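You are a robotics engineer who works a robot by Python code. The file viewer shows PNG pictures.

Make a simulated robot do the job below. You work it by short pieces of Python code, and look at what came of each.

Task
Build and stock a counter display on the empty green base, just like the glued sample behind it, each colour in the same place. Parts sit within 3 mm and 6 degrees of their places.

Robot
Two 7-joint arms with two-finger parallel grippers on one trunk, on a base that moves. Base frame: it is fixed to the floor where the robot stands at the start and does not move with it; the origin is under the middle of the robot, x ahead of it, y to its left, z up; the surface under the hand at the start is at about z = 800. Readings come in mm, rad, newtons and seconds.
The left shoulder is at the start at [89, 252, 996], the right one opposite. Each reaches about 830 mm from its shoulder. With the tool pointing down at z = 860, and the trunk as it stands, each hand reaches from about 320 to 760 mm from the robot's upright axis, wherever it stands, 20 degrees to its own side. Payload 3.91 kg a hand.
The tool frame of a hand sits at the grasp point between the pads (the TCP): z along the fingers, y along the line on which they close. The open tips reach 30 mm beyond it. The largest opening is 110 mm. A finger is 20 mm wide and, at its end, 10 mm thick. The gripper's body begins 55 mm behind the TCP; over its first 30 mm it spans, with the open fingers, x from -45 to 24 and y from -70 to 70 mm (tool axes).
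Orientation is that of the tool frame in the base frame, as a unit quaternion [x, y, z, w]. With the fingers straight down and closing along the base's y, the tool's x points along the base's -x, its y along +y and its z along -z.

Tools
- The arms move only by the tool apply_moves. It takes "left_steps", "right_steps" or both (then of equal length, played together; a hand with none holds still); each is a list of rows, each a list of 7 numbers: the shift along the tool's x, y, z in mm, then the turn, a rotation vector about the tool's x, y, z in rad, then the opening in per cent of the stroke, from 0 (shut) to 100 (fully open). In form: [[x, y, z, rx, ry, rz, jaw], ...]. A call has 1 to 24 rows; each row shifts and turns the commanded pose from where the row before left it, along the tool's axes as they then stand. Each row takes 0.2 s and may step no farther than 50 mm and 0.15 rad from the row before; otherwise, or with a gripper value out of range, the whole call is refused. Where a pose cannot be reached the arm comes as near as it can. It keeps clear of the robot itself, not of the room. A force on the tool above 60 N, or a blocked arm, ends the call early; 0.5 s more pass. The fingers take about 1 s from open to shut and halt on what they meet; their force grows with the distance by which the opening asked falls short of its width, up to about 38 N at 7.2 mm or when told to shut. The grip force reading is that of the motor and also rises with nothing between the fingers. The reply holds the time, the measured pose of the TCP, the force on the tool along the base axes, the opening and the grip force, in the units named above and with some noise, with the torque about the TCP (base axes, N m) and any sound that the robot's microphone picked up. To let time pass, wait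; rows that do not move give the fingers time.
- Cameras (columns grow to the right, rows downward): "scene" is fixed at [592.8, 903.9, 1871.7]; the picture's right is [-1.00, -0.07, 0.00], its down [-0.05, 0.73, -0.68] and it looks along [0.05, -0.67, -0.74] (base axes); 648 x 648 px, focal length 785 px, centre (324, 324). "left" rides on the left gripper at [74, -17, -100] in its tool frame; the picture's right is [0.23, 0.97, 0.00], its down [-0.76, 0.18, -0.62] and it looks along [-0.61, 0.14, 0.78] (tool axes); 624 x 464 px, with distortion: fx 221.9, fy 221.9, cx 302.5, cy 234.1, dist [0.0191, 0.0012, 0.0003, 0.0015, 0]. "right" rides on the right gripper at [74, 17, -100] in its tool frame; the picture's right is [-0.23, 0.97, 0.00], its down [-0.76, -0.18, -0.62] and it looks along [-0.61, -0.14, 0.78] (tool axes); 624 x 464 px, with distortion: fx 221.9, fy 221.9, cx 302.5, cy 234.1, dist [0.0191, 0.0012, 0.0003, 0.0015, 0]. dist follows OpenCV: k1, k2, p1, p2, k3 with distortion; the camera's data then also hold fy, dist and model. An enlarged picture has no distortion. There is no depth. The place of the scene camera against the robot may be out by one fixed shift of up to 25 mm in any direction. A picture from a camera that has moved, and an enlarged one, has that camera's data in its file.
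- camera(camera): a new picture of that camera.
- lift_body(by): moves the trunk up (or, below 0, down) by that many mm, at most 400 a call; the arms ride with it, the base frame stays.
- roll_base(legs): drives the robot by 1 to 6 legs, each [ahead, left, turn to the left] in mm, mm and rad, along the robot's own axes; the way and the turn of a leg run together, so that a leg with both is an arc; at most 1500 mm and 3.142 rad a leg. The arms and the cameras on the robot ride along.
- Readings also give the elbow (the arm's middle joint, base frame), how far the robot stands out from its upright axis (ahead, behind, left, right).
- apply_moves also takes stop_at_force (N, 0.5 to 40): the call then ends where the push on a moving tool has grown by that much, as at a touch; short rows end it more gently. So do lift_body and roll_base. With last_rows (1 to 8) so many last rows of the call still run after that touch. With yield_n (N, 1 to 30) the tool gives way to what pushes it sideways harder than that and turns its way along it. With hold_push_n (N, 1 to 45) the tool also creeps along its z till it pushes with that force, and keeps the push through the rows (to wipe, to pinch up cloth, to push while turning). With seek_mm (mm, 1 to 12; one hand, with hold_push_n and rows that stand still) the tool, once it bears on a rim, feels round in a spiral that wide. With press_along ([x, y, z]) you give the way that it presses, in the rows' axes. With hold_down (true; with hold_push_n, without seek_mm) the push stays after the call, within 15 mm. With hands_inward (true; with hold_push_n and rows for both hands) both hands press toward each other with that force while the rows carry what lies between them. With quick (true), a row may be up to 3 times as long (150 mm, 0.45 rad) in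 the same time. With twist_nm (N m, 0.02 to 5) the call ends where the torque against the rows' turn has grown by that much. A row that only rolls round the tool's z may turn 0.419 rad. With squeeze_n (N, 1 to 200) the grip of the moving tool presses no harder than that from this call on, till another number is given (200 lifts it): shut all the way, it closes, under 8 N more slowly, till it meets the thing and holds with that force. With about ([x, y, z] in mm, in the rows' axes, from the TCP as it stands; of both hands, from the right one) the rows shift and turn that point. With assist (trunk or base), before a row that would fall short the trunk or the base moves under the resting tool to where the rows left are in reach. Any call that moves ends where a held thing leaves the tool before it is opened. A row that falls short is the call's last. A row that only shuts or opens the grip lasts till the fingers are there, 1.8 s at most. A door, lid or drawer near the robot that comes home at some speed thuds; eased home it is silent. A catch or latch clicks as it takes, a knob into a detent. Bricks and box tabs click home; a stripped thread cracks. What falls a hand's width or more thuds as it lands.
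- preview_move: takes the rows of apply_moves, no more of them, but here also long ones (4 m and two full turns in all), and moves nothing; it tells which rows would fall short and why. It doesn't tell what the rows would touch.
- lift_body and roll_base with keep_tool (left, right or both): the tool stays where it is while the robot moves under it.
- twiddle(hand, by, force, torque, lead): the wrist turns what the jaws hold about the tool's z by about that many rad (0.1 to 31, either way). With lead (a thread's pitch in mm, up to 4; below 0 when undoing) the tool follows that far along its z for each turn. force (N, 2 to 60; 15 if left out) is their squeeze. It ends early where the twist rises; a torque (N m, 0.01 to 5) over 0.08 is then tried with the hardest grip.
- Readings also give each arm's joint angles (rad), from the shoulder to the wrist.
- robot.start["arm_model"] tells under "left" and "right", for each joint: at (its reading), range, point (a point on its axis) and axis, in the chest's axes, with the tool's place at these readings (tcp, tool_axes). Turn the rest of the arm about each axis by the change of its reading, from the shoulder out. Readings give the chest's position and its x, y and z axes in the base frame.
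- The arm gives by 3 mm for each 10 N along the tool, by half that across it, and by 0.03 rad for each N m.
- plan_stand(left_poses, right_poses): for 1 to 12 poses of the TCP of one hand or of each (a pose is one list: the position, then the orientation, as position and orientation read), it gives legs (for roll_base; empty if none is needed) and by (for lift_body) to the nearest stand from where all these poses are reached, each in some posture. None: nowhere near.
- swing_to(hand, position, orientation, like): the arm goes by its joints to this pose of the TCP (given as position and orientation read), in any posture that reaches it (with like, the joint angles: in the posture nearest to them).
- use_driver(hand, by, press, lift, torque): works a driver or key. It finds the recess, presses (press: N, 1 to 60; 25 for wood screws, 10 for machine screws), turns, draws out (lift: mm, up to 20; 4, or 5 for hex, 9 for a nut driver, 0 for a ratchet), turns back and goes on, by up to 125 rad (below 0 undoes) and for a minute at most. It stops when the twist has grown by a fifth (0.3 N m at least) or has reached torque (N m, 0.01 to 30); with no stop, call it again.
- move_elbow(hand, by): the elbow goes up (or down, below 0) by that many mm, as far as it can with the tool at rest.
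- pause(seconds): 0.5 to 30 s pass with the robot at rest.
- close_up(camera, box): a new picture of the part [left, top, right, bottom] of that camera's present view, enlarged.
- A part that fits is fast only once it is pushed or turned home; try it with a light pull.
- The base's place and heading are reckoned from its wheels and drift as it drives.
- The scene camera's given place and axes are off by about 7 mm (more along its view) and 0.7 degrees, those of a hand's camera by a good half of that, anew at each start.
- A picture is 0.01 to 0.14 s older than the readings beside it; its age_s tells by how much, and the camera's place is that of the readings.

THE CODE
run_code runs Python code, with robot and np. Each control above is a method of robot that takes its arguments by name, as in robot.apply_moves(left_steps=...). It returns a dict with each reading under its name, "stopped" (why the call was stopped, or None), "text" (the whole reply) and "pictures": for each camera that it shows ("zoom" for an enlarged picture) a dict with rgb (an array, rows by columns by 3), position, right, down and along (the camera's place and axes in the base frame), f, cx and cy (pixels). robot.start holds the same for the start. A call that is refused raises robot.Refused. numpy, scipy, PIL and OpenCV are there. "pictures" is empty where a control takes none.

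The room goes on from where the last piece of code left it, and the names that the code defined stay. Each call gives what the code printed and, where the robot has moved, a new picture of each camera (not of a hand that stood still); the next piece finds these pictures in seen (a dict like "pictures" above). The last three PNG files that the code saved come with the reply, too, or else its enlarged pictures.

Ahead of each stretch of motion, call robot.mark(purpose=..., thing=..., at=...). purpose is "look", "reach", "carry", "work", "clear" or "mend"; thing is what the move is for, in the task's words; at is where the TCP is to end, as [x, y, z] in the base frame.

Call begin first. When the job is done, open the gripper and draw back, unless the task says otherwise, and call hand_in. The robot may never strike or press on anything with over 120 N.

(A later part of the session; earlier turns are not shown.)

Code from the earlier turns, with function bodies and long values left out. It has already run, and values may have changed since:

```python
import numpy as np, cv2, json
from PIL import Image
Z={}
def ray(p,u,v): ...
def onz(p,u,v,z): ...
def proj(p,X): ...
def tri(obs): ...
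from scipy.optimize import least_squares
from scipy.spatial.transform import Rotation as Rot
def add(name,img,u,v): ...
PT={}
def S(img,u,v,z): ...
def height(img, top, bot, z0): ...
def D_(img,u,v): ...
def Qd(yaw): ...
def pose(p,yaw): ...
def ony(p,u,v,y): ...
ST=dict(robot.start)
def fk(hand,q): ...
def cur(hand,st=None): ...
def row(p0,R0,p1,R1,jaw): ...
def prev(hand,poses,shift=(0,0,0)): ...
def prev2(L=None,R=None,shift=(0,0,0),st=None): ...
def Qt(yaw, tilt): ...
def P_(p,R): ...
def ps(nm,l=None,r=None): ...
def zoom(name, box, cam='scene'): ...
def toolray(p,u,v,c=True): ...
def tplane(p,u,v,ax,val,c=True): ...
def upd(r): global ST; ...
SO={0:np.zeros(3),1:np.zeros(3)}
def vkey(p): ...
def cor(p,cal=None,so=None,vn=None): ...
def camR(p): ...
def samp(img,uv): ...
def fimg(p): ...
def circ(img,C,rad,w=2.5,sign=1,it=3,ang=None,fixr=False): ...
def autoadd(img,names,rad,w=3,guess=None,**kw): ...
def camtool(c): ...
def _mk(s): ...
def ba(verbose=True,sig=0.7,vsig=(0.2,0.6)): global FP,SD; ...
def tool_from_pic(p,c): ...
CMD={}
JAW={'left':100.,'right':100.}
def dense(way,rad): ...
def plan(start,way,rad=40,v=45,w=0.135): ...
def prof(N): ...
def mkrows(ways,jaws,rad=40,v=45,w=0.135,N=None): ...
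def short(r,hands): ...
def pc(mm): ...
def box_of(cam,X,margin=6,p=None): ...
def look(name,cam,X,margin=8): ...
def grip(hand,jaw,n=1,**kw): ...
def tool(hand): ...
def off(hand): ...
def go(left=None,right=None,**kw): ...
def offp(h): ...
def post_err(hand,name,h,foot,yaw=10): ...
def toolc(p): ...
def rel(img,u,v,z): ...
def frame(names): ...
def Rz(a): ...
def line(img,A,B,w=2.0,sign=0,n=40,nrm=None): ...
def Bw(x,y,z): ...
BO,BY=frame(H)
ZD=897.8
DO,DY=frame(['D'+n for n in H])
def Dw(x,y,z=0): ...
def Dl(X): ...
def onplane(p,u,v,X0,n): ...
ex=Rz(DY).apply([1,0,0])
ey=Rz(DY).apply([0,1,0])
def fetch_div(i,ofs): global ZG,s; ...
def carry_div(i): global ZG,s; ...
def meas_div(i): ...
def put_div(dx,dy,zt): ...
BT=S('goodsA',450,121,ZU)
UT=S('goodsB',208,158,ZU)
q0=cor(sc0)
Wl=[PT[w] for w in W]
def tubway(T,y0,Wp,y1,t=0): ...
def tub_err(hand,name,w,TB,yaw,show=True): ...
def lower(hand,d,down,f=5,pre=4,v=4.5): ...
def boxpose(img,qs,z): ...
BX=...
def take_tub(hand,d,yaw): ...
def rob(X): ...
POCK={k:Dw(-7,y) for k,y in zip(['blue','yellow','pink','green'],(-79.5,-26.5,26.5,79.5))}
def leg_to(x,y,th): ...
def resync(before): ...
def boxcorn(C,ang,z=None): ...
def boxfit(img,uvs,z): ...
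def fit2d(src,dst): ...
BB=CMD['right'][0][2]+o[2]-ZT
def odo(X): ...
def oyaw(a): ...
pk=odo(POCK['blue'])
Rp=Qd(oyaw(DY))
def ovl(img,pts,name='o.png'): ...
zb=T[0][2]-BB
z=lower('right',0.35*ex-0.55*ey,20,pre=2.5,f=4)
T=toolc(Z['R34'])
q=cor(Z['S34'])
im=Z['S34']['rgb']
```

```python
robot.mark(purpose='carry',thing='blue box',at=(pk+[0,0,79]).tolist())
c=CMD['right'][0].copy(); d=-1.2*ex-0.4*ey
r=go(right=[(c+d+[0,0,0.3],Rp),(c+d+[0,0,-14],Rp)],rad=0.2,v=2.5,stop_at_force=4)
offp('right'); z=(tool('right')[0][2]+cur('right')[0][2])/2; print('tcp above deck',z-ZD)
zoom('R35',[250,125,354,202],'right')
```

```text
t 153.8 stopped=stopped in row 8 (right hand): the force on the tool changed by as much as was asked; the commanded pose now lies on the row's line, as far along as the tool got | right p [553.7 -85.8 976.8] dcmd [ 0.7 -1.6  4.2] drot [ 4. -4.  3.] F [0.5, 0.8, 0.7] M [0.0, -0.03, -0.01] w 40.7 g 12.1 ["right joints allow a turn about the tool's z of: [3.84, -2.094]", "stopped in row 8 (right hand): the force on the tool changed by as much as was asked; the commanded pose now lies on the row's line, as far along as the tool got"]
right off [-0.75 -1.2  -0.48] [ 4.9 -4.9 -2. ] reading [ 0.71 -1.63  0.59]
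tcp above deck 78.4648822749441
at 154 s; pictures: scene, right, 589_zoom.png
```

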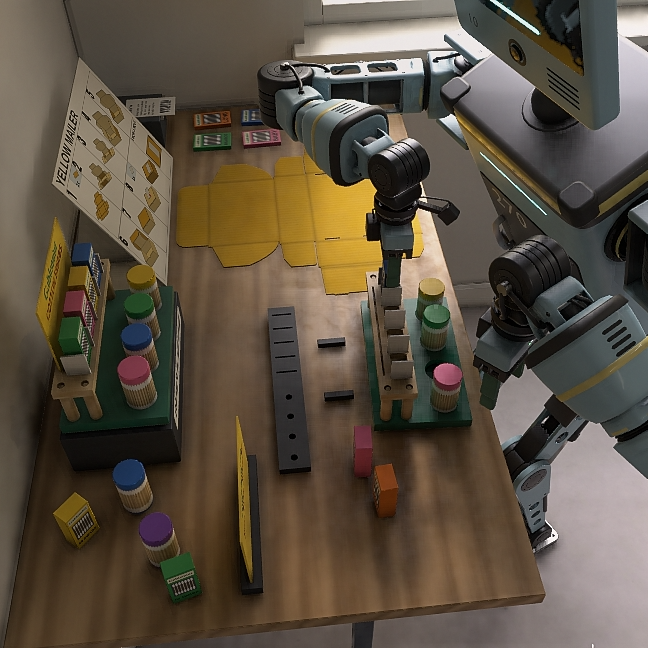

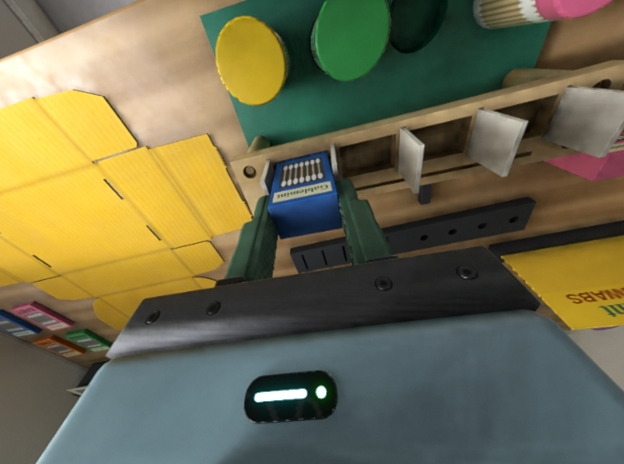

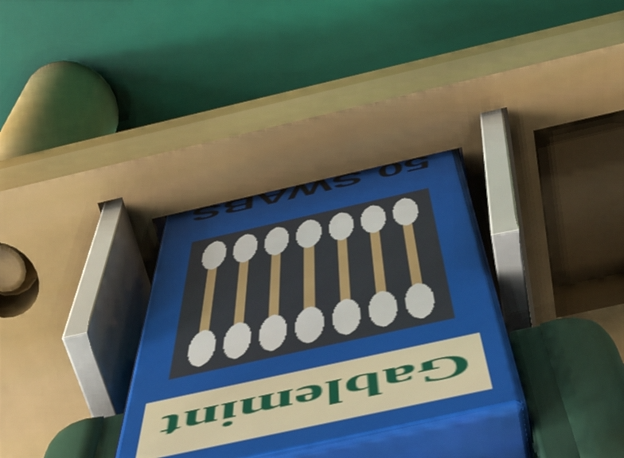

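```python
print('back edge',[onz(q0,*uv,800).round(0).tolist() for uv in [(6,640),(35,460)]])
robot.mark(purpose='clear',thing='blue box',at=[687,-231,1060])
grip('right',pc(54))
c=CMD['right'][0]
go(right=[(c+[0,0,75],Rp),([687,-231,1060],Qd(66))],rad=35,v=45,w=0.145)
robot.mark(purpose='reach',thing='blue tub',at=(BT+[0,0,2]).tolist())
lg=leg_to(215,193,np.radians(-25)); print(lg)
r=upd(robot.roll_base(legs=[lg])); print(r['text'])
STAND=3; SO[3]=np.zeros(3); resync(None)
```

```text
back edge [[1055.0, 513.0, 800.0], [1108.0, 230.0, 800.0]]
t 154.4 stopped=None | right p [553.6 -85.7 976.7] dcmd [ 0.6 -1.5  0.5] drot [-2. -2.  1.] F [-0.6, 0.1, 0.3] M [0.0, 0.01, 0.01] w 53.9 g 0.0 ["right joints allow a turn about the tool's z of: [3.84, -2.094]"]
t 157.0 stopped=None | right p [ 686.7 -232.8 1058.2] dcmd [-0.3 -1.8 -1.8] drot [2. 1. 3.] F [-0.2, 0.3, -1.0] M [-0.01, 0.02, 0.01] w 53.9 g 0.1 ["right joints allow a turn about the tool's z of: [5.585, -0.524]"]
[-1.947849559344731, 397.07262690717687, -0.9613323129985825]
time: 161.2
left_position: [638.0, 287.4, 1048.7]
left_orientation: [0.711, 0.703, 0.0, -0.003]
left_wrist_force: [-0.6, 0.2, 0.7]
left_moment: [-0.02, 0.01, 0.0]
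left_grip_width: 60.0
left_grasp_force: 0.1
left_joint angles: [1.754, 1.002, -0.855, 2.367, 1.822, -2.009, 0.218]
left_elbow: [672.6, 561.2, 1100.1]
right_position: [443.1, -198.2, 1059.1]
right_orientation: [-0.098, 0.995, 0.0, -0.001]
right_wrist_force: [0.3, 0.1, 0.2]
right_moment: [0.02, -0.01, 0.01]
right_grip_width: 53.9
right_grasp_force: 0.2
right_joint angles: [2.042, 1.07, -1.178, 2.265, -1.306, 1.873, -2.538]
right_elbow: [220.7, -382.9, 1148.3]
trunk travel left (down, up): [-402.0, 113.0]
robot x, y, heading: [217.7, 196.5, -0.437]
stands out: [423.0, 290.0, 594.0, 602.0]
chest position: [260.4, 179.6, 1146.9]
chest axes: [[0.8106, -0.3765, -0.4486], [0.4216, 0.9068, 0.0007], [0.4065, -0.1897, 0.8938]]
left [ 637.97  286.67 1049.09] -90.75885261994318 [ 0.56  4.88 -0.  ]
right [ 442.51 -197.84 1059.3 ] 11.167242346089315 [ 0.45 -0.13  0.  ]
at 161 s; pictures: scene, right, left
```

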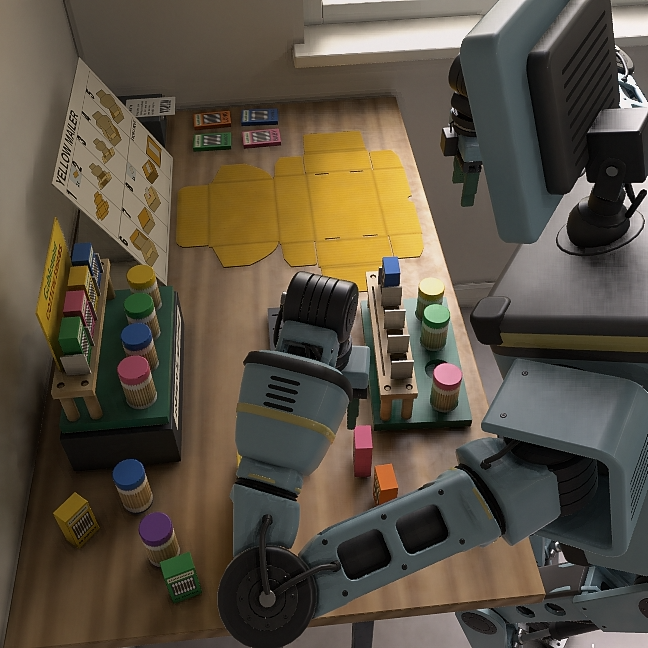

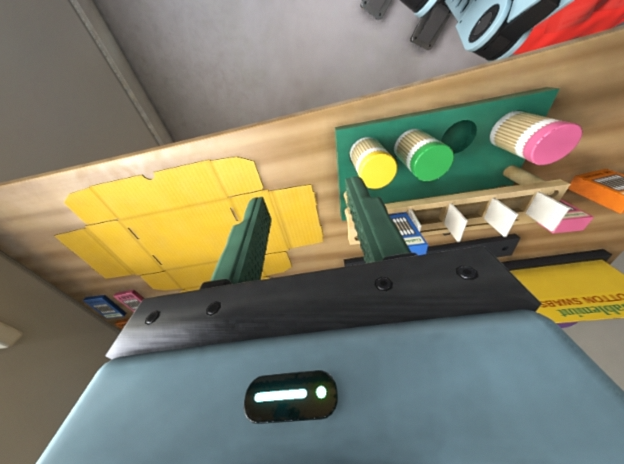

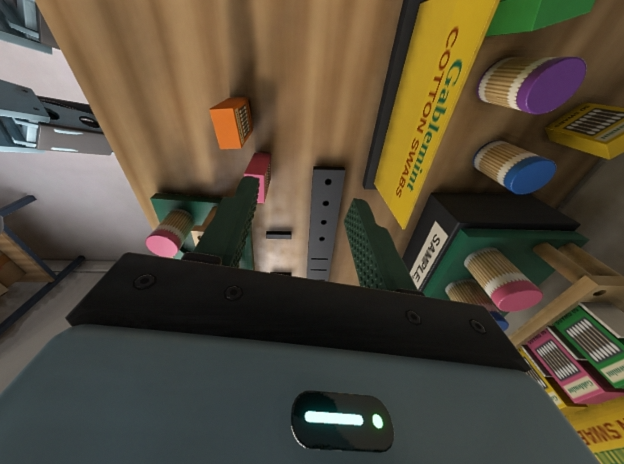

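```python
zoom('R36',[380,150,600,270],'right');zoom('R36b',[325,75,590,200],'right');zoom('L36',[430,20,624,220],'left')
for im,l in (('R36',['Dh_fl']),('R36b',['b_fl','b_fr','w3'])): print(im,proj(cor(Z[im]),[PT[n] for n in l]))
print(proj(cor(Z['L36']),[BT,UT]+boxcorn(*BX['yellow'])))
```

```text
R36 [[486.61 177.85]]
R36b [[546.46 112.05]
 [ 20.55 198.63]
 [314.73 222.61]]
[[397.21 374.88]
 [436.98 180.11]
 [658.25 242.13]
 [663.42 279.  ]
 [558.67 337.26]
 [549.7  305.28]]
at 161 s; pictures: 598_zoom.png, 599_zoom.png, 600_zoom.png
```

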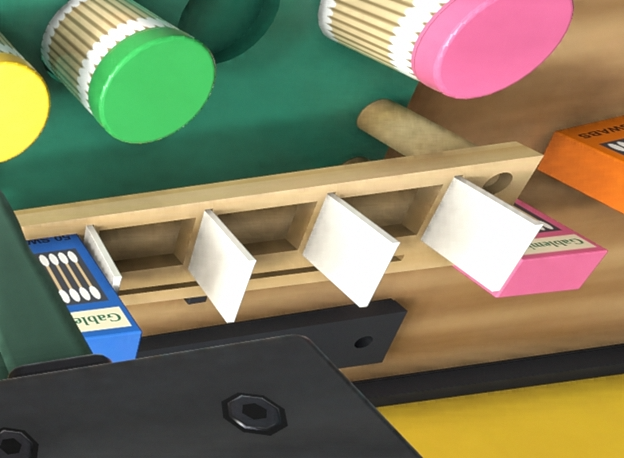

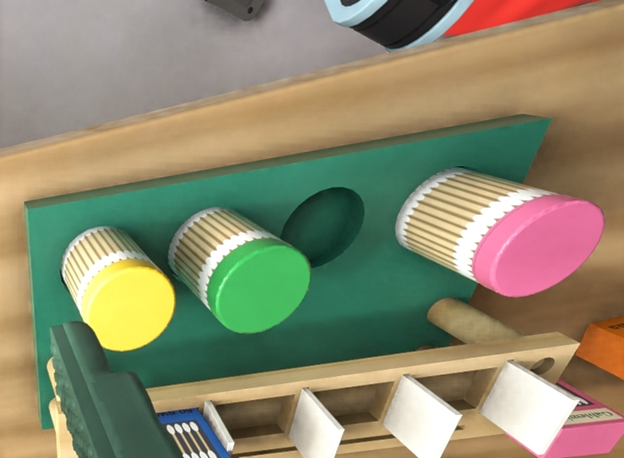

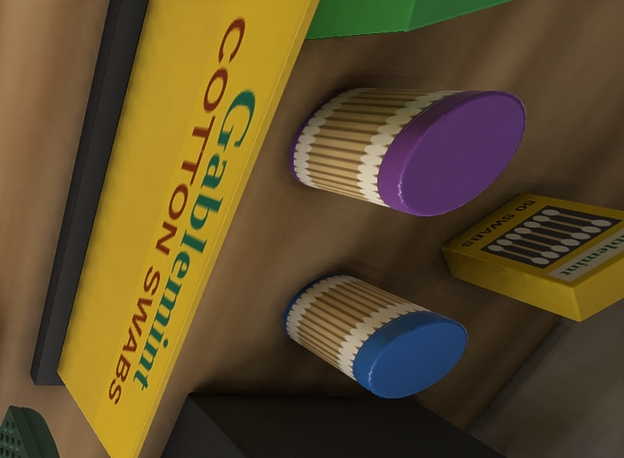

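```python
def relocal(items):
    SO[STAND]=np.zeros(3); src=[];dst=[]
    for im,uv,X in items:
        src.append(onz(cor(Z[im]),*uv,X[2])[:2]); dst.append(X[:2])
    SO[STAND]=fit2d(np.array(src),np.array(dst)); print('stand',SO[STAND]*[1,1,1e3])
BT=np.r_[BT[:2],882.2]; UT=np.r_[UT[:2],882.2]
for nm,im,uv in (('BT','goodsA',(450,121)),('UT','goodsB',(208,158))):
    o_=circ(im,S(im,*uv,882.2),22,w=2,sign=-1); print(nm,o_)
    if nm=='BT': BT=o_[0]
    else: UT=o_[0]
items=[('R36b',(550,118),PT['b_fl']),('R36b',(28,208),PT['b_fr']),('R36b',(322,227),PT['w3']),('R36',(499,184),PT['Dh_fl']+[0,0.5,0]),('L36',(418,359),BT),('L36',(461,158),UT)]
relocal(items)
zoom('L36b',[350,0,520,240],'left')
print('wall foot',onz(cor(Z['L36']),480,420,800),onz(cor(Z['L36']),560,335,800))
```

```text
BT (array([923.9 , 290.82, 882.2 ]), np.float64(21.978787487909212), 0.16040203924497756, np.float64(0.7111111111111111))
UT (array([865.15, 374.39, 882.2 ]), np.float64(21.99080277323941), 0.15792005883972757, np.float64(0.7666666666666667))
resid [[-0.5, -1.5], [-0.6, -0.9], [-1.6, -0.3], [-0.0, 1.0], [1.1, 1.4], [1.6, 0.3]]
stand [-4.42 -1.55 -8.8 ]
wall foot [1107.7   240.86  800.  ] [1100.93  308.77  800.  ]
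at 161 s; pictures: 601_zoom.png
```

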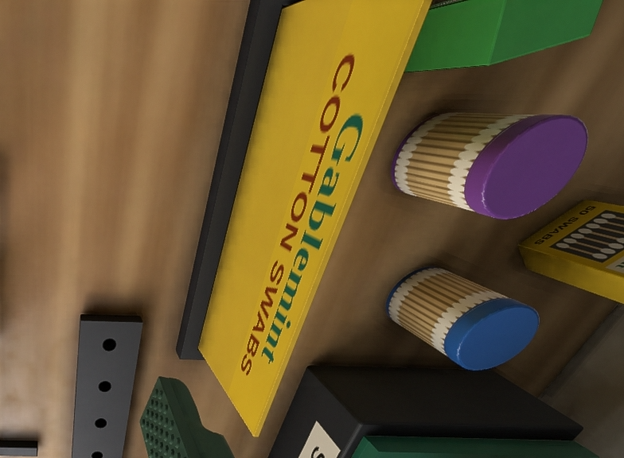

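```python
print('header corner',tri([(cor(Z['L36b']),255,436),(cor(Z['header']),250,36.5)]))
bt=odo(BT); w=Wl[2]; wo=odo(w)
way=[(bt+[-25,0,150],Qd(-86)),(bt+[0,0,50],Qd(-84))]
print(prev2(way+[(bt+[0,0,2],Qd(-84)),(bt+[0,0,110],Qd(-84)),([760,140,1050],Qd(-84)),(wo+[10,0,225],Qd(-83)),(wo+[0,0,73],Qd(-83))]))
go(left=way,jl=pc(64),rad=70,v=44)
offp('left')
look('L37','left',[BT,BT-[0,0,80]],32); T=toolc(Z['L37'])
o1=circ('L37',BT,22,w=4,sign=-1); print('inner rim',o1,o1[0]-T[0],o1[0]-BT)
```

```text
header corner (array([768.82, 220.26, 937.12]), [0.46913068024290033, 0.4691306802430182])
every row is in reach
t 163.6 stopped=None | left p [926.4 300.  931.2] dcmd [ 0.7 -0.5 -1. ] drot [ 3.  3. -4.] F [0.7, -0.8, -0.6] M [0.01, 0.04, -0.03] w 64.4 g 0.0 ["left joints allow a turn about the tool's z of: [2.269, -3.665]"]
left off [0.7  0.97 0.43] [ 3.6  0.8 -1.6] reading [ 0.69 -0.53 -1.  ]
inner rim (array([925.56, 292.14, 882.2 ]), np.float64(22.210074544229307), 0.16668518933845258, np.float64(0.6777777777777778)) [  0.95   0.36 -50.43] [1.66 1.32 0.  ]
at 164 s; pictures: scene, left, 607_zoom.png
```

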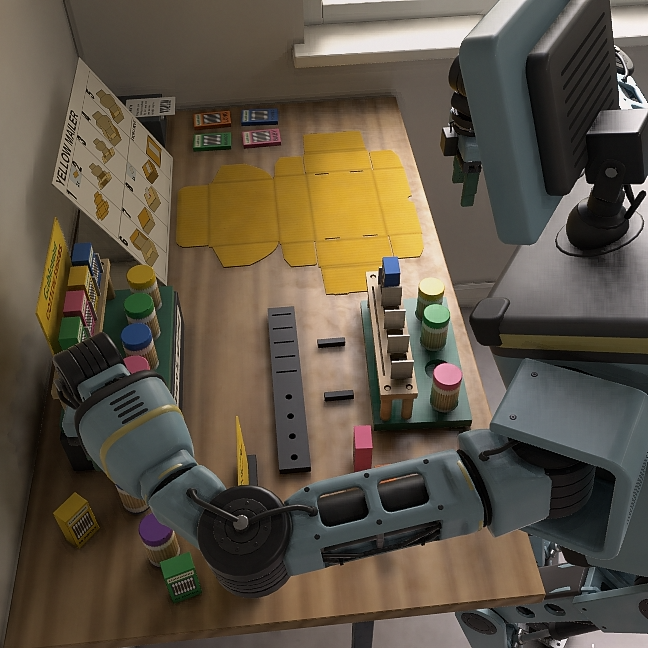

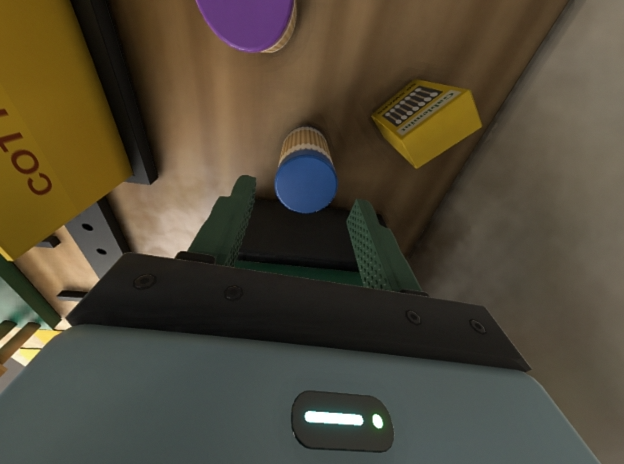

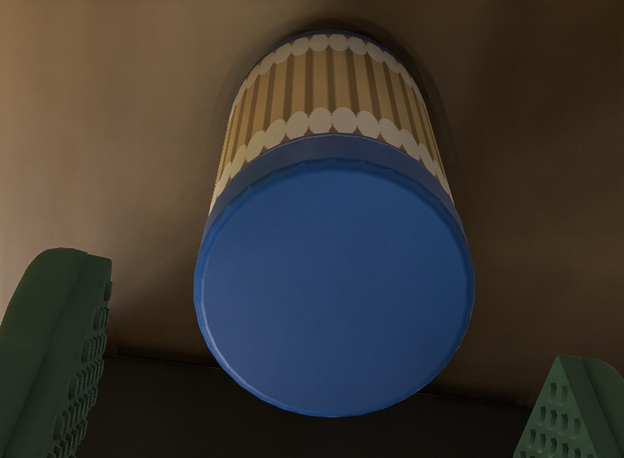

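```python
TB,o=take_tub('left',o1[0]-T[0],-84)
robot.mark(purpose='carry',thing='blue tub',at=(wo+[0,0,74]).tolist())
c=CMD['left'][0]; Rp=Qd(oyaw(-83))
go(left=[(np.r_[c[:2],1062],Qd(-84)),(np.r_[wo[:2],1055],Rp),(np.r_[wo[:2],914],Rp)],rad=[100,45],v=48)
offp('left')
e=tub_err('left','L38',w,TB,-83)
zoom('L38b',[170,0,560,290],'left')
look('S38','scene',[w,w+[0,0,40]],30); look('R38','right',[w,w+[0,0,40]],30)
```

```text
t 164.7 stopped=None | left p [926.3 301.8 882.8] dcmd [-0.4  0.9 -1.2] drot [ 3.  3. -4.] F [-0.3, 0.4, -0.2] M [0.0, 0.02, 0.01] w 64.4 g 0.1 ["left joints allow a turn about the tool's z of: [2.269, -3.665]"]
left off [-2.26  1.48 -1.16] [ 1.4  2.3 -2.3] reading [-0.36  0.91 -1.2 ]
t 166.3 stopped=None | left p [926.3 301.8 882.8] dcmd [-0.4  0.9 -1.2] drot [ 3.  3. -4.] F [-0.3, -0.7, 0.1] M [0.02, 0.02, 0.0] w 43.8 g 19.1 ["left joints allow a turn about the tool's z of: [2.269, -3.665]"]
left off [-2.3   1.57 -1.04] [ 1.3  1.8 -2.2] reading [-0.36  0.91 -1.2 ]
tub bottom below tcp 81.91379867003923
t 170.6 stopped=None | left p [467.6  26.9 916.7] dcmd [1.4 1.6 2.7] drot [ 3.  3. -4.] F [-0.3, 0.7, -1.0] M [0.06, 0.0, 0.0] w 43.8 g 18.4 ["left joints allow a turn about the tool's z of: [3.84, -1.92]"]
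left off [1.36 3.61 3.19] [2.1 2.3 0.2] reading [1.41 1.64 2.7 ]
lid [ 0.4  -0.64 -0.91] (np.float64(22.11637959987257), 0.17364021883222533, np.float64(0.5111111111111111))
foot [  0.28  -0.74 -79.91] (np.float64(22.99984323476916), 0.08952319725318278, np.float64(0.76))
rim [-1.57 -1.97  0.  ] (np.float64(23.399831881831783), 0.19939356654021342, np.float64(0.38))
rim-lid [-3.36 -4.92] rim-foot [-3.24 -4.82] known-lid [-1.79 -2.96]
at 171 s; pictures: scene, left, 620_zoom.png, 622_zoom.png, 624_zoom.png
```

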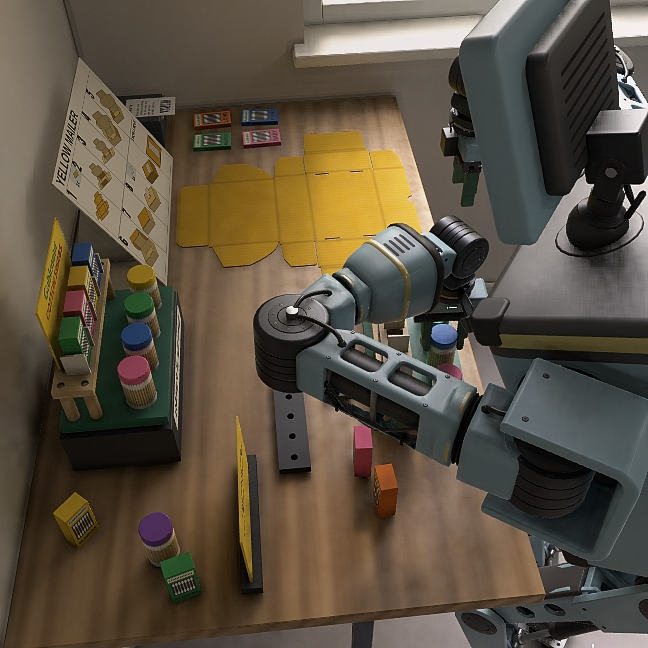

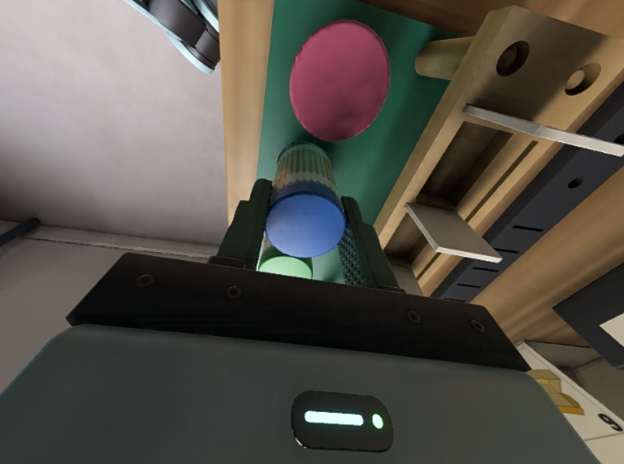

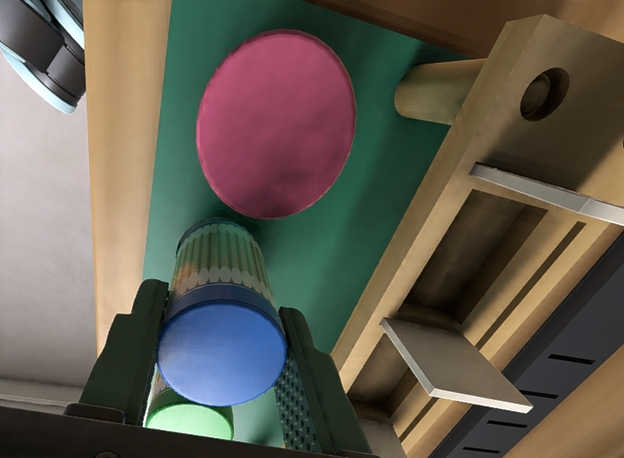

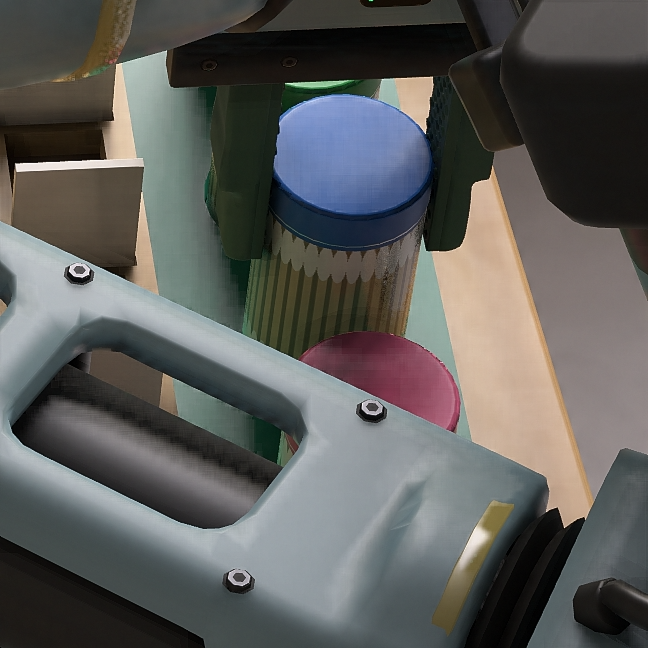

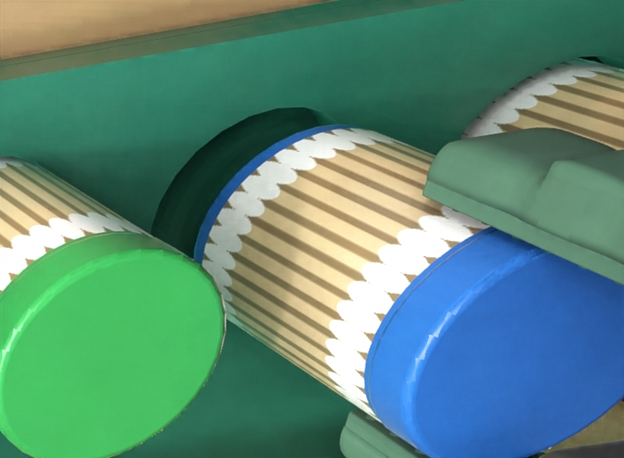

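```python
Tt=toolc(Z['L38'])[0]; print('tool-w',Tt-w)
zoom('L38c',[460,20,570,110],'left'); zoom('L38d',[255,125,359,202],'left')
o_=circ('L38c',PT['Dh_fl'],5.6,w=3); print('deck hole in left',o_[0]-PT['Dh_fl'],o_[1:])
o_=circ('L38b',np.r_[Wl[3][:2],893],22.3,w=3,sign=0); print('pink lid in left',o_[0]-Wl[3],o_[1:])
o_=circ('S28',np.r_[Wl[1][:2],893],22,w=3,sign=-1); print('green lid scene',o_[0]-Wl[1],o_[1:])
for zz in (914.5,916):
    o_=circ('S38',np.r_[w[:2]+[2,3],zz],22,w=3,sign=-1); print('blue lid scene',o_[0]-w,o_[1:])
o_=circ('R38',w,23.4,w=3,ang=np.linspace(170,270,50),fixr=True); print('rim right',o_[0]-w,o_[1:])
for zz in (833.5,835):
    o2=circ('R38',np.r_[w[:2]+[2,3],zz],22.5,w=3,sign=0,ang=np.linspace(170,270,50),fixr=True); print('foot right',o2[0]-w,o2[1:])
im=Z['L38d']['rgb']; Image.fromarray(np.clip(im.astype(float)*2.5,0,255).astype(np.uint8)).save('a.png')
```

```text
tool-w [ 1.39  3.59 95.4 ]
deck hole in left [1.13 1.52 0.  ] (np.float64(5.652745015195115), 0.01575563948945581, np.float64(1.0))
pink lid in left [ 2.28  2.5  71.21] (np.float64(22.868082428508206), 0.10342911864708816, np.float64(0.8222222222222222))
green lid scene [-0.21  0.53 71.2 ] (np.float64(21.54201157967709), 0.17226027177617767, np.float64(0.9111111111111111))
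blue lid scene [-0.36  0.43 92.71] (np.float64(21.63272684515198), 0.19463128711396346, np.float64(0.7222222222222222))
blue lid scene [-0.18  1.8  94.21] (np.float64(21.596535787481912), 0.1850397790069261, np.float64(0.7))
rim right [ 1.13 -1.13  0.  ] (np.float64(23.399995823270768), 0.06593162098174425, np.float64(1.0))
foot right [ 2.59  5.7  11.71] (np.float64(22.500086012339818), 0.09316043396611326, np.float64(0.84))
foot right [ 2.18  4.76 13.21] (np.float64(22.500052770538545), 0.09233766274135692, np.float64(0.86))
at 171 s; pictures: a.png
```

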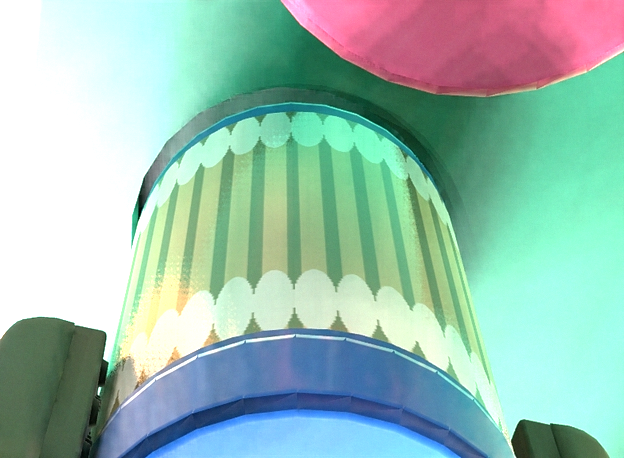

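```python
look('R39','right',[np.r_[Wl[1][:2],893],np.r_[w[:2],918],w,Wl[1]],27)
for zz in (890,892,894,896):
    a=circ('R39',np.r_[Wl[1][:2],zz],22,w=3,sign=-1,fixr=True); b=circ('S28',np.r_[Wl[1][:2],zz],22,w=3,sign=-1,fixr=True)
    print('green',zz,(a[0]-Wl[1])[:2],round(a[3],2),(b[0]-Wl[1])[:2],round(b[3],2))
for zz in (913,915,917,919):
    a=circ('R39',np.r_[w[:2]+[1,3],zz],22,w=4,sign=-1,ang=np.linspace(150,360,70),fixr=True); b=circ('S38',np.r_[w[:2]+[0,2],zz],22,w=3,sign=-1,fixr=True)
    print('blue',zz,(a[0]-w)[:2],round(a[3],2),(b[0]-w)[:2],round(b[3],2))
th=np.radians(np.arange(0,360,15)); ring=lambda C,r: np.array(C)+np.stack([r*np.cos(th),r*np.sin(th),0*th],1)
ovl('R39',np.r_[ring(w,23.4),ring(np.r_[w[:2],835],23),ring(np.r_[w[:2],916],22),ring(np.r_[Wl[1][:2],893],22),ring(Wl[1],23.4)],'a.png')
```

```text
green 890 [1.93 1.24] 0.79 [-0.55 -2.32] 0.91
green 892 [1.12 0.12] 0.8 [-0.32 -0.42] 0.91
green 894 [ 0.3  -1.06] 0.8 [-0.1   1.48] 0.91
green 896 [-0.51 -2.19] 0.8 [0.13 3.38] 0.91
blue 913 [2.97 3.93] 0.5 [-0.63 -0.94] 0.68
blue 915 [2.04 2.3 ] 0.49 [-0.33  0.88] 0.69
blue 917 [1.15 0.69] 0.5 [-0.08  2.69] 0.69
blue 919 [ 1.29 -2.88] 0.57 [0.15 4.5 ] 0.68
at 171 s; pictures: a.png
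```

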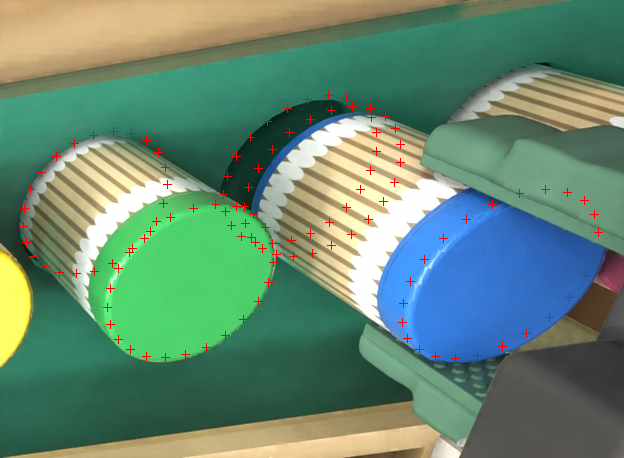

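```python
SO[3][:2]-=[1.45,1.35]
z=lower('left',[-0.2,-1.6],28,pre=7); print('tub bottom vs base top',z-TB-BO[2])
zoom('L40',[240,120,370,240],'left')
```

```text
t 172.8 stopped=stopped in row 9 (left hand): the force on the tool changed by as much as was asked; the commanded pose now lies on the row's line, as far along as the tool got | left p [465.   24.8 891.5] dcmd [-1.   1.1  5.5] drot [ 3.  3. -4.] F [0.4, -0.2, 1.0] M [-0.03, 0.01, 0.0] w 43.8 g 18.6 ["left joints allow a turn about the tool's z of: [4.014, -2.094]", "stopped in row 9 (left hand): the force on the tool changed by as much as was asked; the commanded pose now lies on the row's line, as far along as the tool got"]
left off [-0.61  1.72  0.6 ] [ 1.6  3.1 -1.2] reading [-0.99  1.14 -0.5 ]
tub bottom vs base top -11.672562329287302
at 173 s; pictures: scene, left, 635_zoom.png
```

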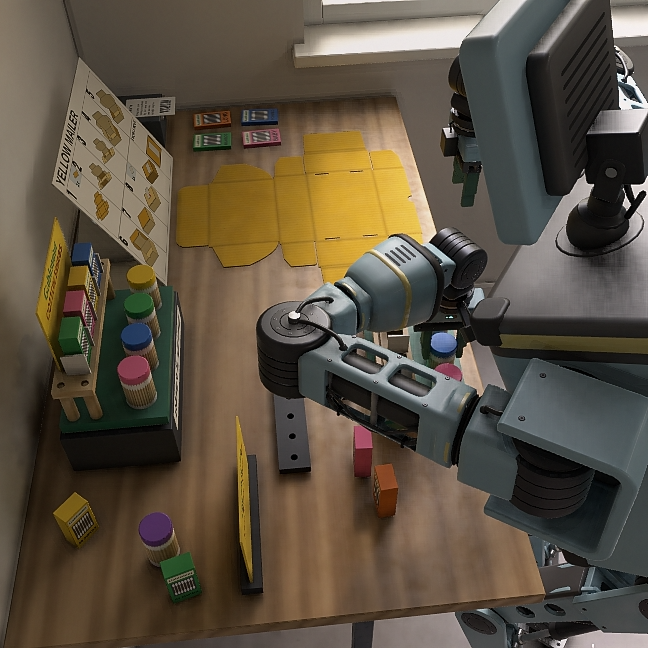

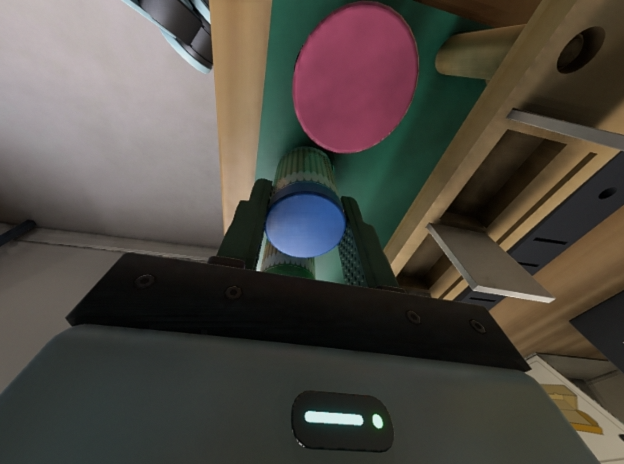

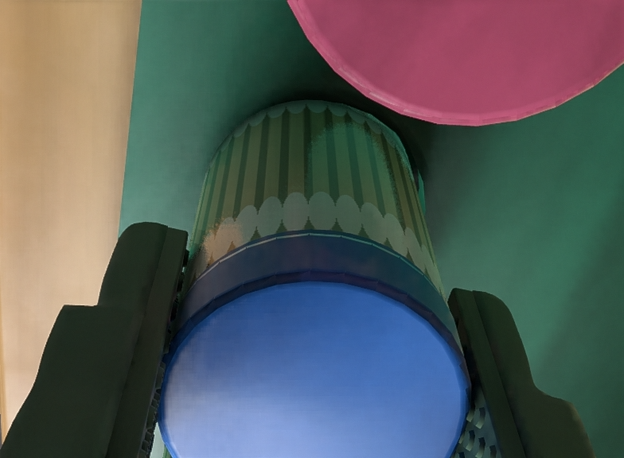

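```python
robot.mark(purpose='clear',thing='blue tub',at=[465,25,1010])
grip('left',pc(60))
def reach_box(k,first,zt=1010,via=None,jaw=42):
    C,a=BX[k]; co=odo(C); ya=oyaw(a-180); robot.mark(purpose='reach',thing=k+' box',at=(co+[0,0,2]).tolist())
    c=CMD['left'][0]; R0=CMD['left'][1]
    way=[(np.r_[c[:2],first],R0)]+(via or [])+[(np.r_[co[:2],zt],Qd(ya)),(co+[0,0,50],Qd(ya))]
    j0=JAW['left']
    go(left=way,jl=lambda p,s: j0 if s<1.05 else pc(jaw),rad=[35]+[60]*len(via or [])+[55],v=47,w=0.145)
    offp('left'); look('Lb'+k,'left',[C,C-[0,0,78]],28); print(proj(cor(Z['Lb'+k]),boxcorn(C,a)))
reach_box('yellow',1015)
```

```text
t 173.3 stopped=None | left p [465.   24.9 891.5] dcmd [-1.   1.2 -0.5] drot [ 3.  3. -4.] F [0.1, 0.9, -0.5] M [0.0, 0.02, -0.01] w 59.8 g 0.1 ["left joints allow a turn about the tool's z of: [4.014, -2.094]"]
t 177.6 stopped=None | left p [995.6 365.6 924. ] dcmd [-0.2  2.  -5.3] drot [3. 6. 5.] F [0.2, -0.3, 0.2] M [0.01, -0.02, 0.0] w 41.7 g 0.1 ["left joints allow a turn about the tool's z of: [1.222, -4.538]"]
left off [ 0.34  4.08 -3.38] [4.4 6.2 6.1] reading [-0.17  2.05 -5.3 ]
[[255.27 170.63]
 [426.17 210.49]
 [349.56 440.14]
 [201.71 410.75]]
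at 178 s; pictures: scene, left, 642_zoom.png
```

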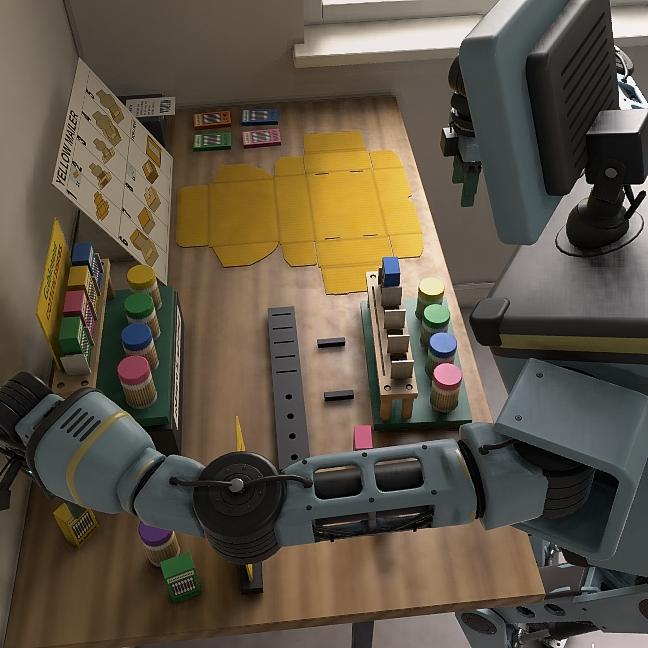

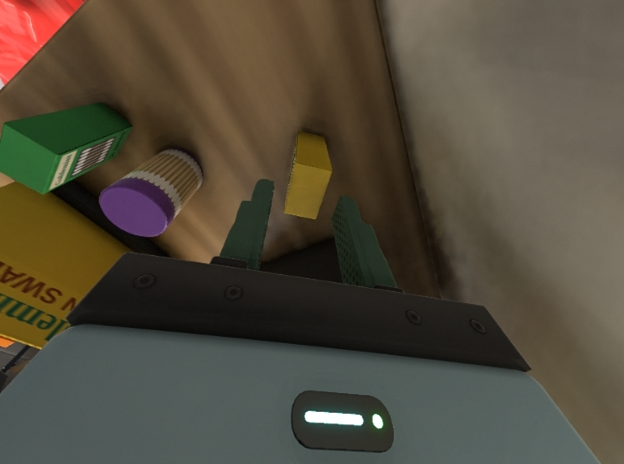

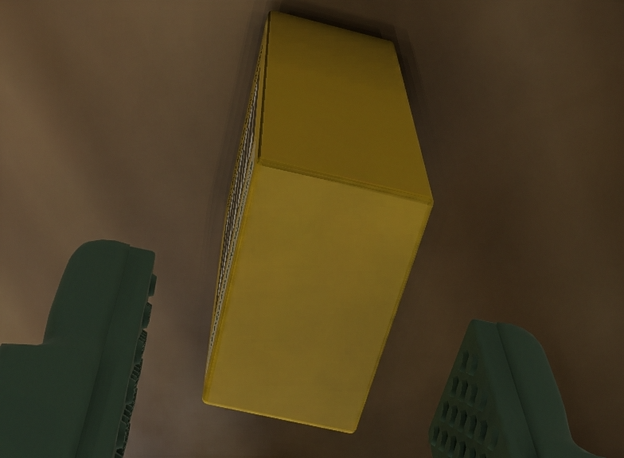

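```python
ZX2=879.6; HB=79.8
def take_box(k,uvs):
    global BB
    Cb,ab=boxfit('Lb'+k,uvs,ZX2); T=toolc(Z['Lb'+k]); d=Cb-T[0]; print(Cb,ab,'d',d,'vs map',Cb-BX[k][0])
    c,R0=CMD['left']; e=(T[1]*Qd(ab-180).inv()).as_rotvec(); print('turn err',e*1e3); Rg=Rot.from_rotvec(-e)*R0
    tg=c+d+[0,0,2.5]
    go(left=[(tg+[0,0,30],Rg),(tg,Rg)],rad=8,v=22)
    o=offp('left'); grip('left',0,squeeze_n=15); o=(o+offp('left'))/2
    assert 21<ST['left_grip_width']<27
    BB=CMD['left'][0][2]+o[2]-(ZX2-HB); print('box bottom below tcp',BB)
    zoom('Lg'+k,[235,135,375,265],'left')
def carry_box(k,zt=1050,via=None):
    pk=odo(POCK[k]+0.6*ey); robot.mark(purpose='carry',thing=k+' box',at=(pk+[0,0,BB-10]).tolist())
    c,R0=CMD['left']; Rp=Qd(oyaw(DY-90))
    go(left=[(np.r_[c[:2],zt],R0)]+(via or [])+[(np.r_[pk[:2],zt+5],Rp),(np.r_[pk[:2],ZD+40+BB+6],Rp)],rad=[90]+[60]*len(via or [])+[22],v=47,w=0.145)
    offp('left')
    zoom('Lh'+k,[215,20,435,265],'left')
    look('Rh'+k,'right',[POCK[k],POCK[k]+[0,0,70]],30); look('Sh'+k,'scene',[POCK[k],POCK[k]+[0,0,100]],25)
take_box('yellow',[(258,161),(433,202),(355,433),(202,402)])
carry_box('yellow')
```

```text
sides [25.42, 40.95, 25.7, 40.86]
[994.07 353.24 879.6 ] 59.02984447989902 d [  0.64  -2.72 -46.32] vs map [1.01 1.37 0.3 ]
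turn err [ 4.46  6.12 10.93]
t 178.5 stopped=None | left p [995.5 362.8 881.8] dcmd [-0.9  2.  -3.7] drot [3. 5. 1.] F [0.5, 0.3, -0.4] M [-0.01, -0.02, 0.0] w 41.7 g 0.0 ["left joints allow a turn about the tool's z of: [1.222, -4.538]"]
left off [-0.43  3.11 -2.12] [2.9 3.7 3.2] reading [-0.9   1.96 -3.68]
t 179.9 stopped=None | left p [995.4 362.6 881.9] dcmd [-1.   1.8 -3.6] drot [3. 5. 1.] F [0.0, 0.2, -0.3] M [0.01, -0.03, 0.03] w 25.1 g 12.8 ["left joints allow a turn about the tool's z of: [1.222, -4.538]"]
left off [-0.52  2.93 -2.03] [3.1 3.5 3.1] reading [-1.    1.76 -3.58]
box bottom below tcp 82.82620045923534
t 183.9 stopped=None | left p [ 552.4  -22.3 1024.8] dcmd [ 1.4 -0.6 -1.8] drot [1. 7. 1.] F [0.4, 0.3, 0.5] M [0.05, -0.02, 0.01] w 25.1 g 12.0 ["left joints allow a turn about the tool's z of: [3.665, -2.793]"]
left off [ 1.99  0.33 -0.85] [1.  5.6 1.8] reading [ 1.4  -0.56 -1.83]
at 184 s; pictures: scene, left, 653_zoom.png, 655_zoom.png, 657_zoom.png
```

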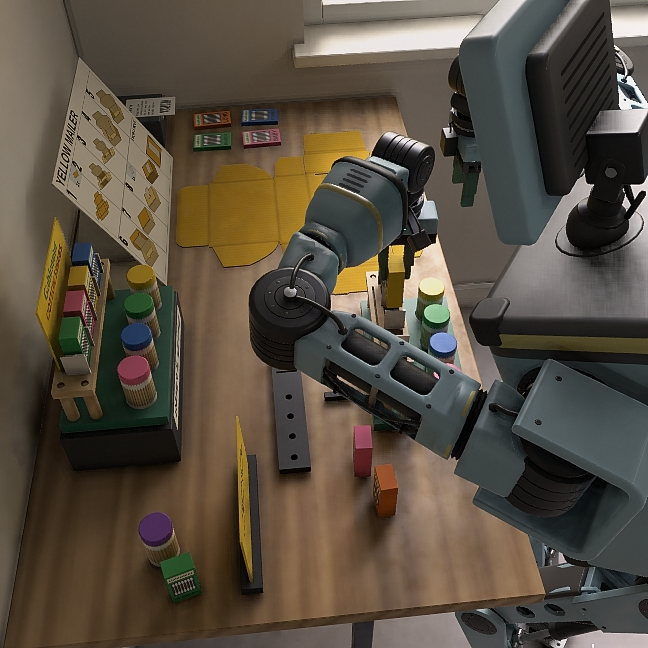

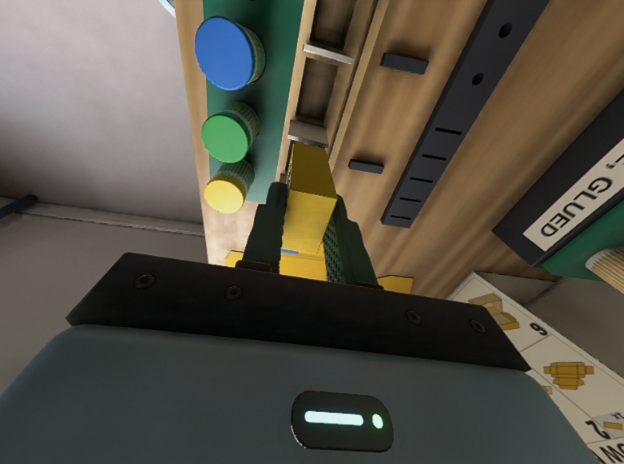

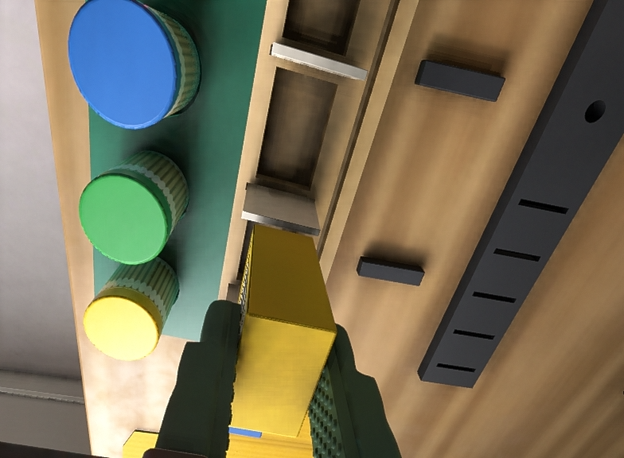

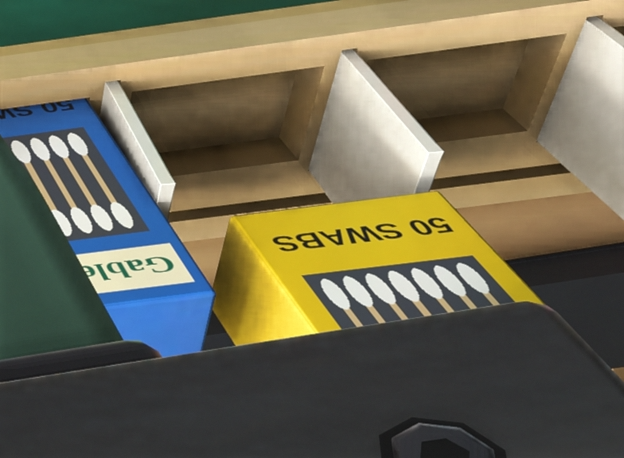

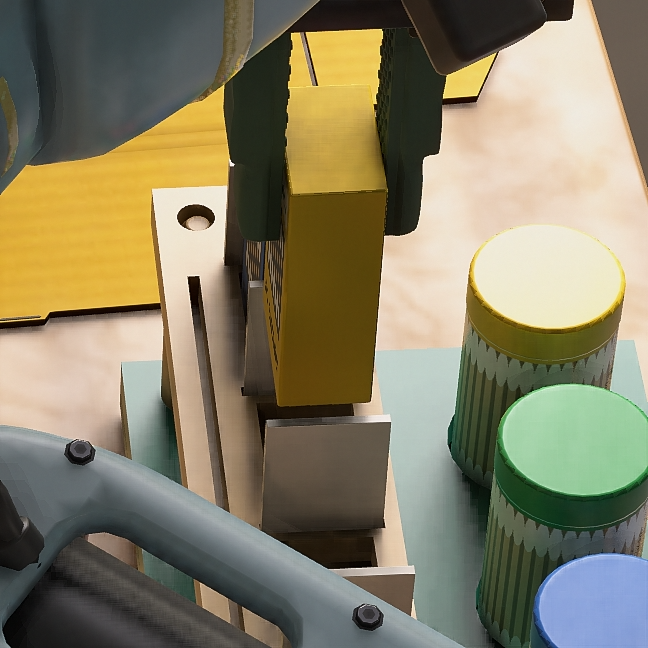

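```python
PY={'blue':-79.55,'yellow':-26.55,'pink':26.7,'green':79.55}
def pkc(k,sx,sy): return (-6.97+13.6*sx,PY[k]+21.5*sy,0)
def solve_part(deckobs,partobs,x0,half,sig=1.0):
    """deckobs: (img,u,v,deck xyz); partobs: (img,u,v,part xyz). unknown: part x,y,z,yaw,roll,pitch; a shift per picture"""
    imgs=sorted({o[0] for o in deckobs+partobs}); keys=sorted({vkey(Z[i]) for i in imgs}); Q={i:cor(Z[i]) for i in imgs}
    def f(x,det=False):
        r=[]; Rp_=Rot.from_rotvec(x[3:6]*1e-3)
        for l,part in ((deckobs,0),(partobs,1)):
            for im,u,v,X in l:
                X=np.array(X,float); X=Rp_.apply(X)+x[:3] if part else X
                j=keys.index(vkey(Z[im])); Xw=Dw(*X)+x[6+3*j:9+3*j]; q=Q[im]; e=proj(q,Xw)[0]-[u,v]
                dd=np.linalg.norm(Xw-q['position']); r.append(e*dd/q['f'] if det else e/np.hypot(sig,0.2*q['f']/dd))
        if det: return r
        r.append((x[:3]-x0)/[10,10,1.0]); r.append(x[3:6]/8)
        for j,k in enumerate(keys): r.append(x[6+3*j:9+3*j]/([1,1,0.3] if k[0]=='scene' else [2.5,2.5,0.8]))
        return np.concatenate(r)
    s=least_squares(f,np.r_[x0,np.zeros(3+3*len(keys))],loss='soft_l1',f_scale=1.5); sd=np.sqrt(np.diag(np.linalg.inv(s.jac.T@s.jac)))
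    print('part',s.x[:3],'+-',sd[:3],'rot',s.x[3:6],'shifts',{k[0]:s.x[6+3*j:9+3*j].round(1).tolist() for j,k in enumerate(keys)},'cost',round(s.cost,1))
    res=f(s.x,True); print('big',[(o[0],o[1],o[2],np.round(e,1).tolist()) for o,e in zip(deckobs+partobs,res) if np.linalg.norm(e)>0.6])
    return s.x[:6]
def bc(sx,sy,top): return (12.45*sx,20.5*sy,HB-0.2 if top else 0.4)
k='yellow'
dk=[('Rhyellow',128,93,pkc(k,-1,-1)),('Rhyellow',322,66,pkc(k,-1,1)),('Rhyellow',299,160,pkc(k,1,1)),('Rhyellow',368,59,pkc('pink',-1,-1)),('Rhyellow',567,35,pkc('pink',-1,1)),('Rhyellow',528,129,pkc('pink',1,1)),
 ('Lhyellow',275,67,pkc('pink',-1,1)),('Lhyellow',338,84,pkc('pink',1,1)),('Lhyellow',310,186,pkc('pink',1,-1)),('Lhyellow',257,174,pkc('pink',-1,-1)),
 ('Shyellow',196,217,(16.95,-124.85,0)),('Shyellow',188,277,(21.57,-100.1,0)),('Shyellow',199,276,(18.18,-100.1,0)),('Shyellow',374,537,pkc('pink',-1,-1))]
pt=[('Rhyellow',231,215,bc(-1,-1,0)),('Rhyellow',441,192,bc(-1,1,0)),('Lhyellow',256,223,bc(-1,1,0)),('Lhyellow',314,235,bc(1,1,0)),('Lhyellow',246,314,bc(-1,1,1)),('Lhyellow',336,332,bc(1,1,1)),
 ('Shyellow',277,405,bc(1,1,0)),('Shyellow',371,402,bc(-1,1,0)),('Shyellow',288,195,bc(1,1,1)),('Shyellow',387,191,bc(-1,1,1)),('Shyellow',288,87,bc(1,-1,1)),('Shyellow',371,84,bc(-1,-1,1))]
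zb=(tool('left')[0][2]+cur('left')[0][2])/2-BB-ZD
x=solve_part(dk,pt,[-7,PY[k],zb],None); print(zb)
```

```text
part [ -5.53 -23.59  45.1 ] +- [0.23 0.23 0.25] rot [ 5.05  0.5  -9.71] shifts {'left': [0.0, -1.3, 0.1], 'right': [-0.9, -2.3, 0.2], 'scene': [-0.1, 0.7, -0.1]} cost 37.2
big [('Rhyellow', 128, 93, [0.5, -0.6]), ('Rhyellow', 299, 160, [-0.9, 0.0]), ('Rhyellow', 528, 129, [-0.1, 0.8]), ('Lhyellow', 275, 67, [1.0, -0.9]), ('Lhyellow', 310, 186, [-0.1, 2.2]), ('Lhyellow', 257, 174, [-0.7, 1.1]), ('Lhyellow', 314, 235, [-0.4, 0.9]), ('Shyellow', 288, 195, [0.9, -0.3]), ('Shyellow', 288, 87, [-2.9, 0.0])]
44.66300886638862
at 184 s; pictures: none, as the robot has not moved
```

```python
def sink_box(k,x,h=4,dyaw=0):
    c,R0=CMD['left']; d=(-6.97-x[0])*ex+(PY[k]-x[1])*ey; R1=Rot.from_rotvec([0,0,dyaw])*R0
    go(left=[(c+d+[0,0,-2],R1),(c+d+[0,0,-(x[2]-h)],R1)],rad=1,v=12)
    offp('left')
    zoom('Li'+k,[250,60,380,240],'left'); look('Si'+k,'scene',[POCK[k],POCK[k]+[0,0,70]],25)
    look('Ri'+k,'right',[POCK[k],POCK[k]+[0,0,20]],22)
sink_box('yellow',x,dyaw=0.006)
```

```text
t 185.3 stopped=None | left p [550.  -23.7 984.7] dcmd [ 0.1  1.2 -0.8] drot [2. 6. 1.] F [0.0, 0.2, 0.7] M [0.04, 0.0, 0.01] w 25.1 g 12.2 ["left joints allow a turn about the tool's z of: [3.665, -2.269]"]
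left off [ 0.92  1.21 -1.59] [1.5 6.  4.1] reading [ 0.07  1.15 -0.83]
at 185 s; pictures: scene, left, 663_zoom.png, 665_zoom.png, 667_zoom.png
```

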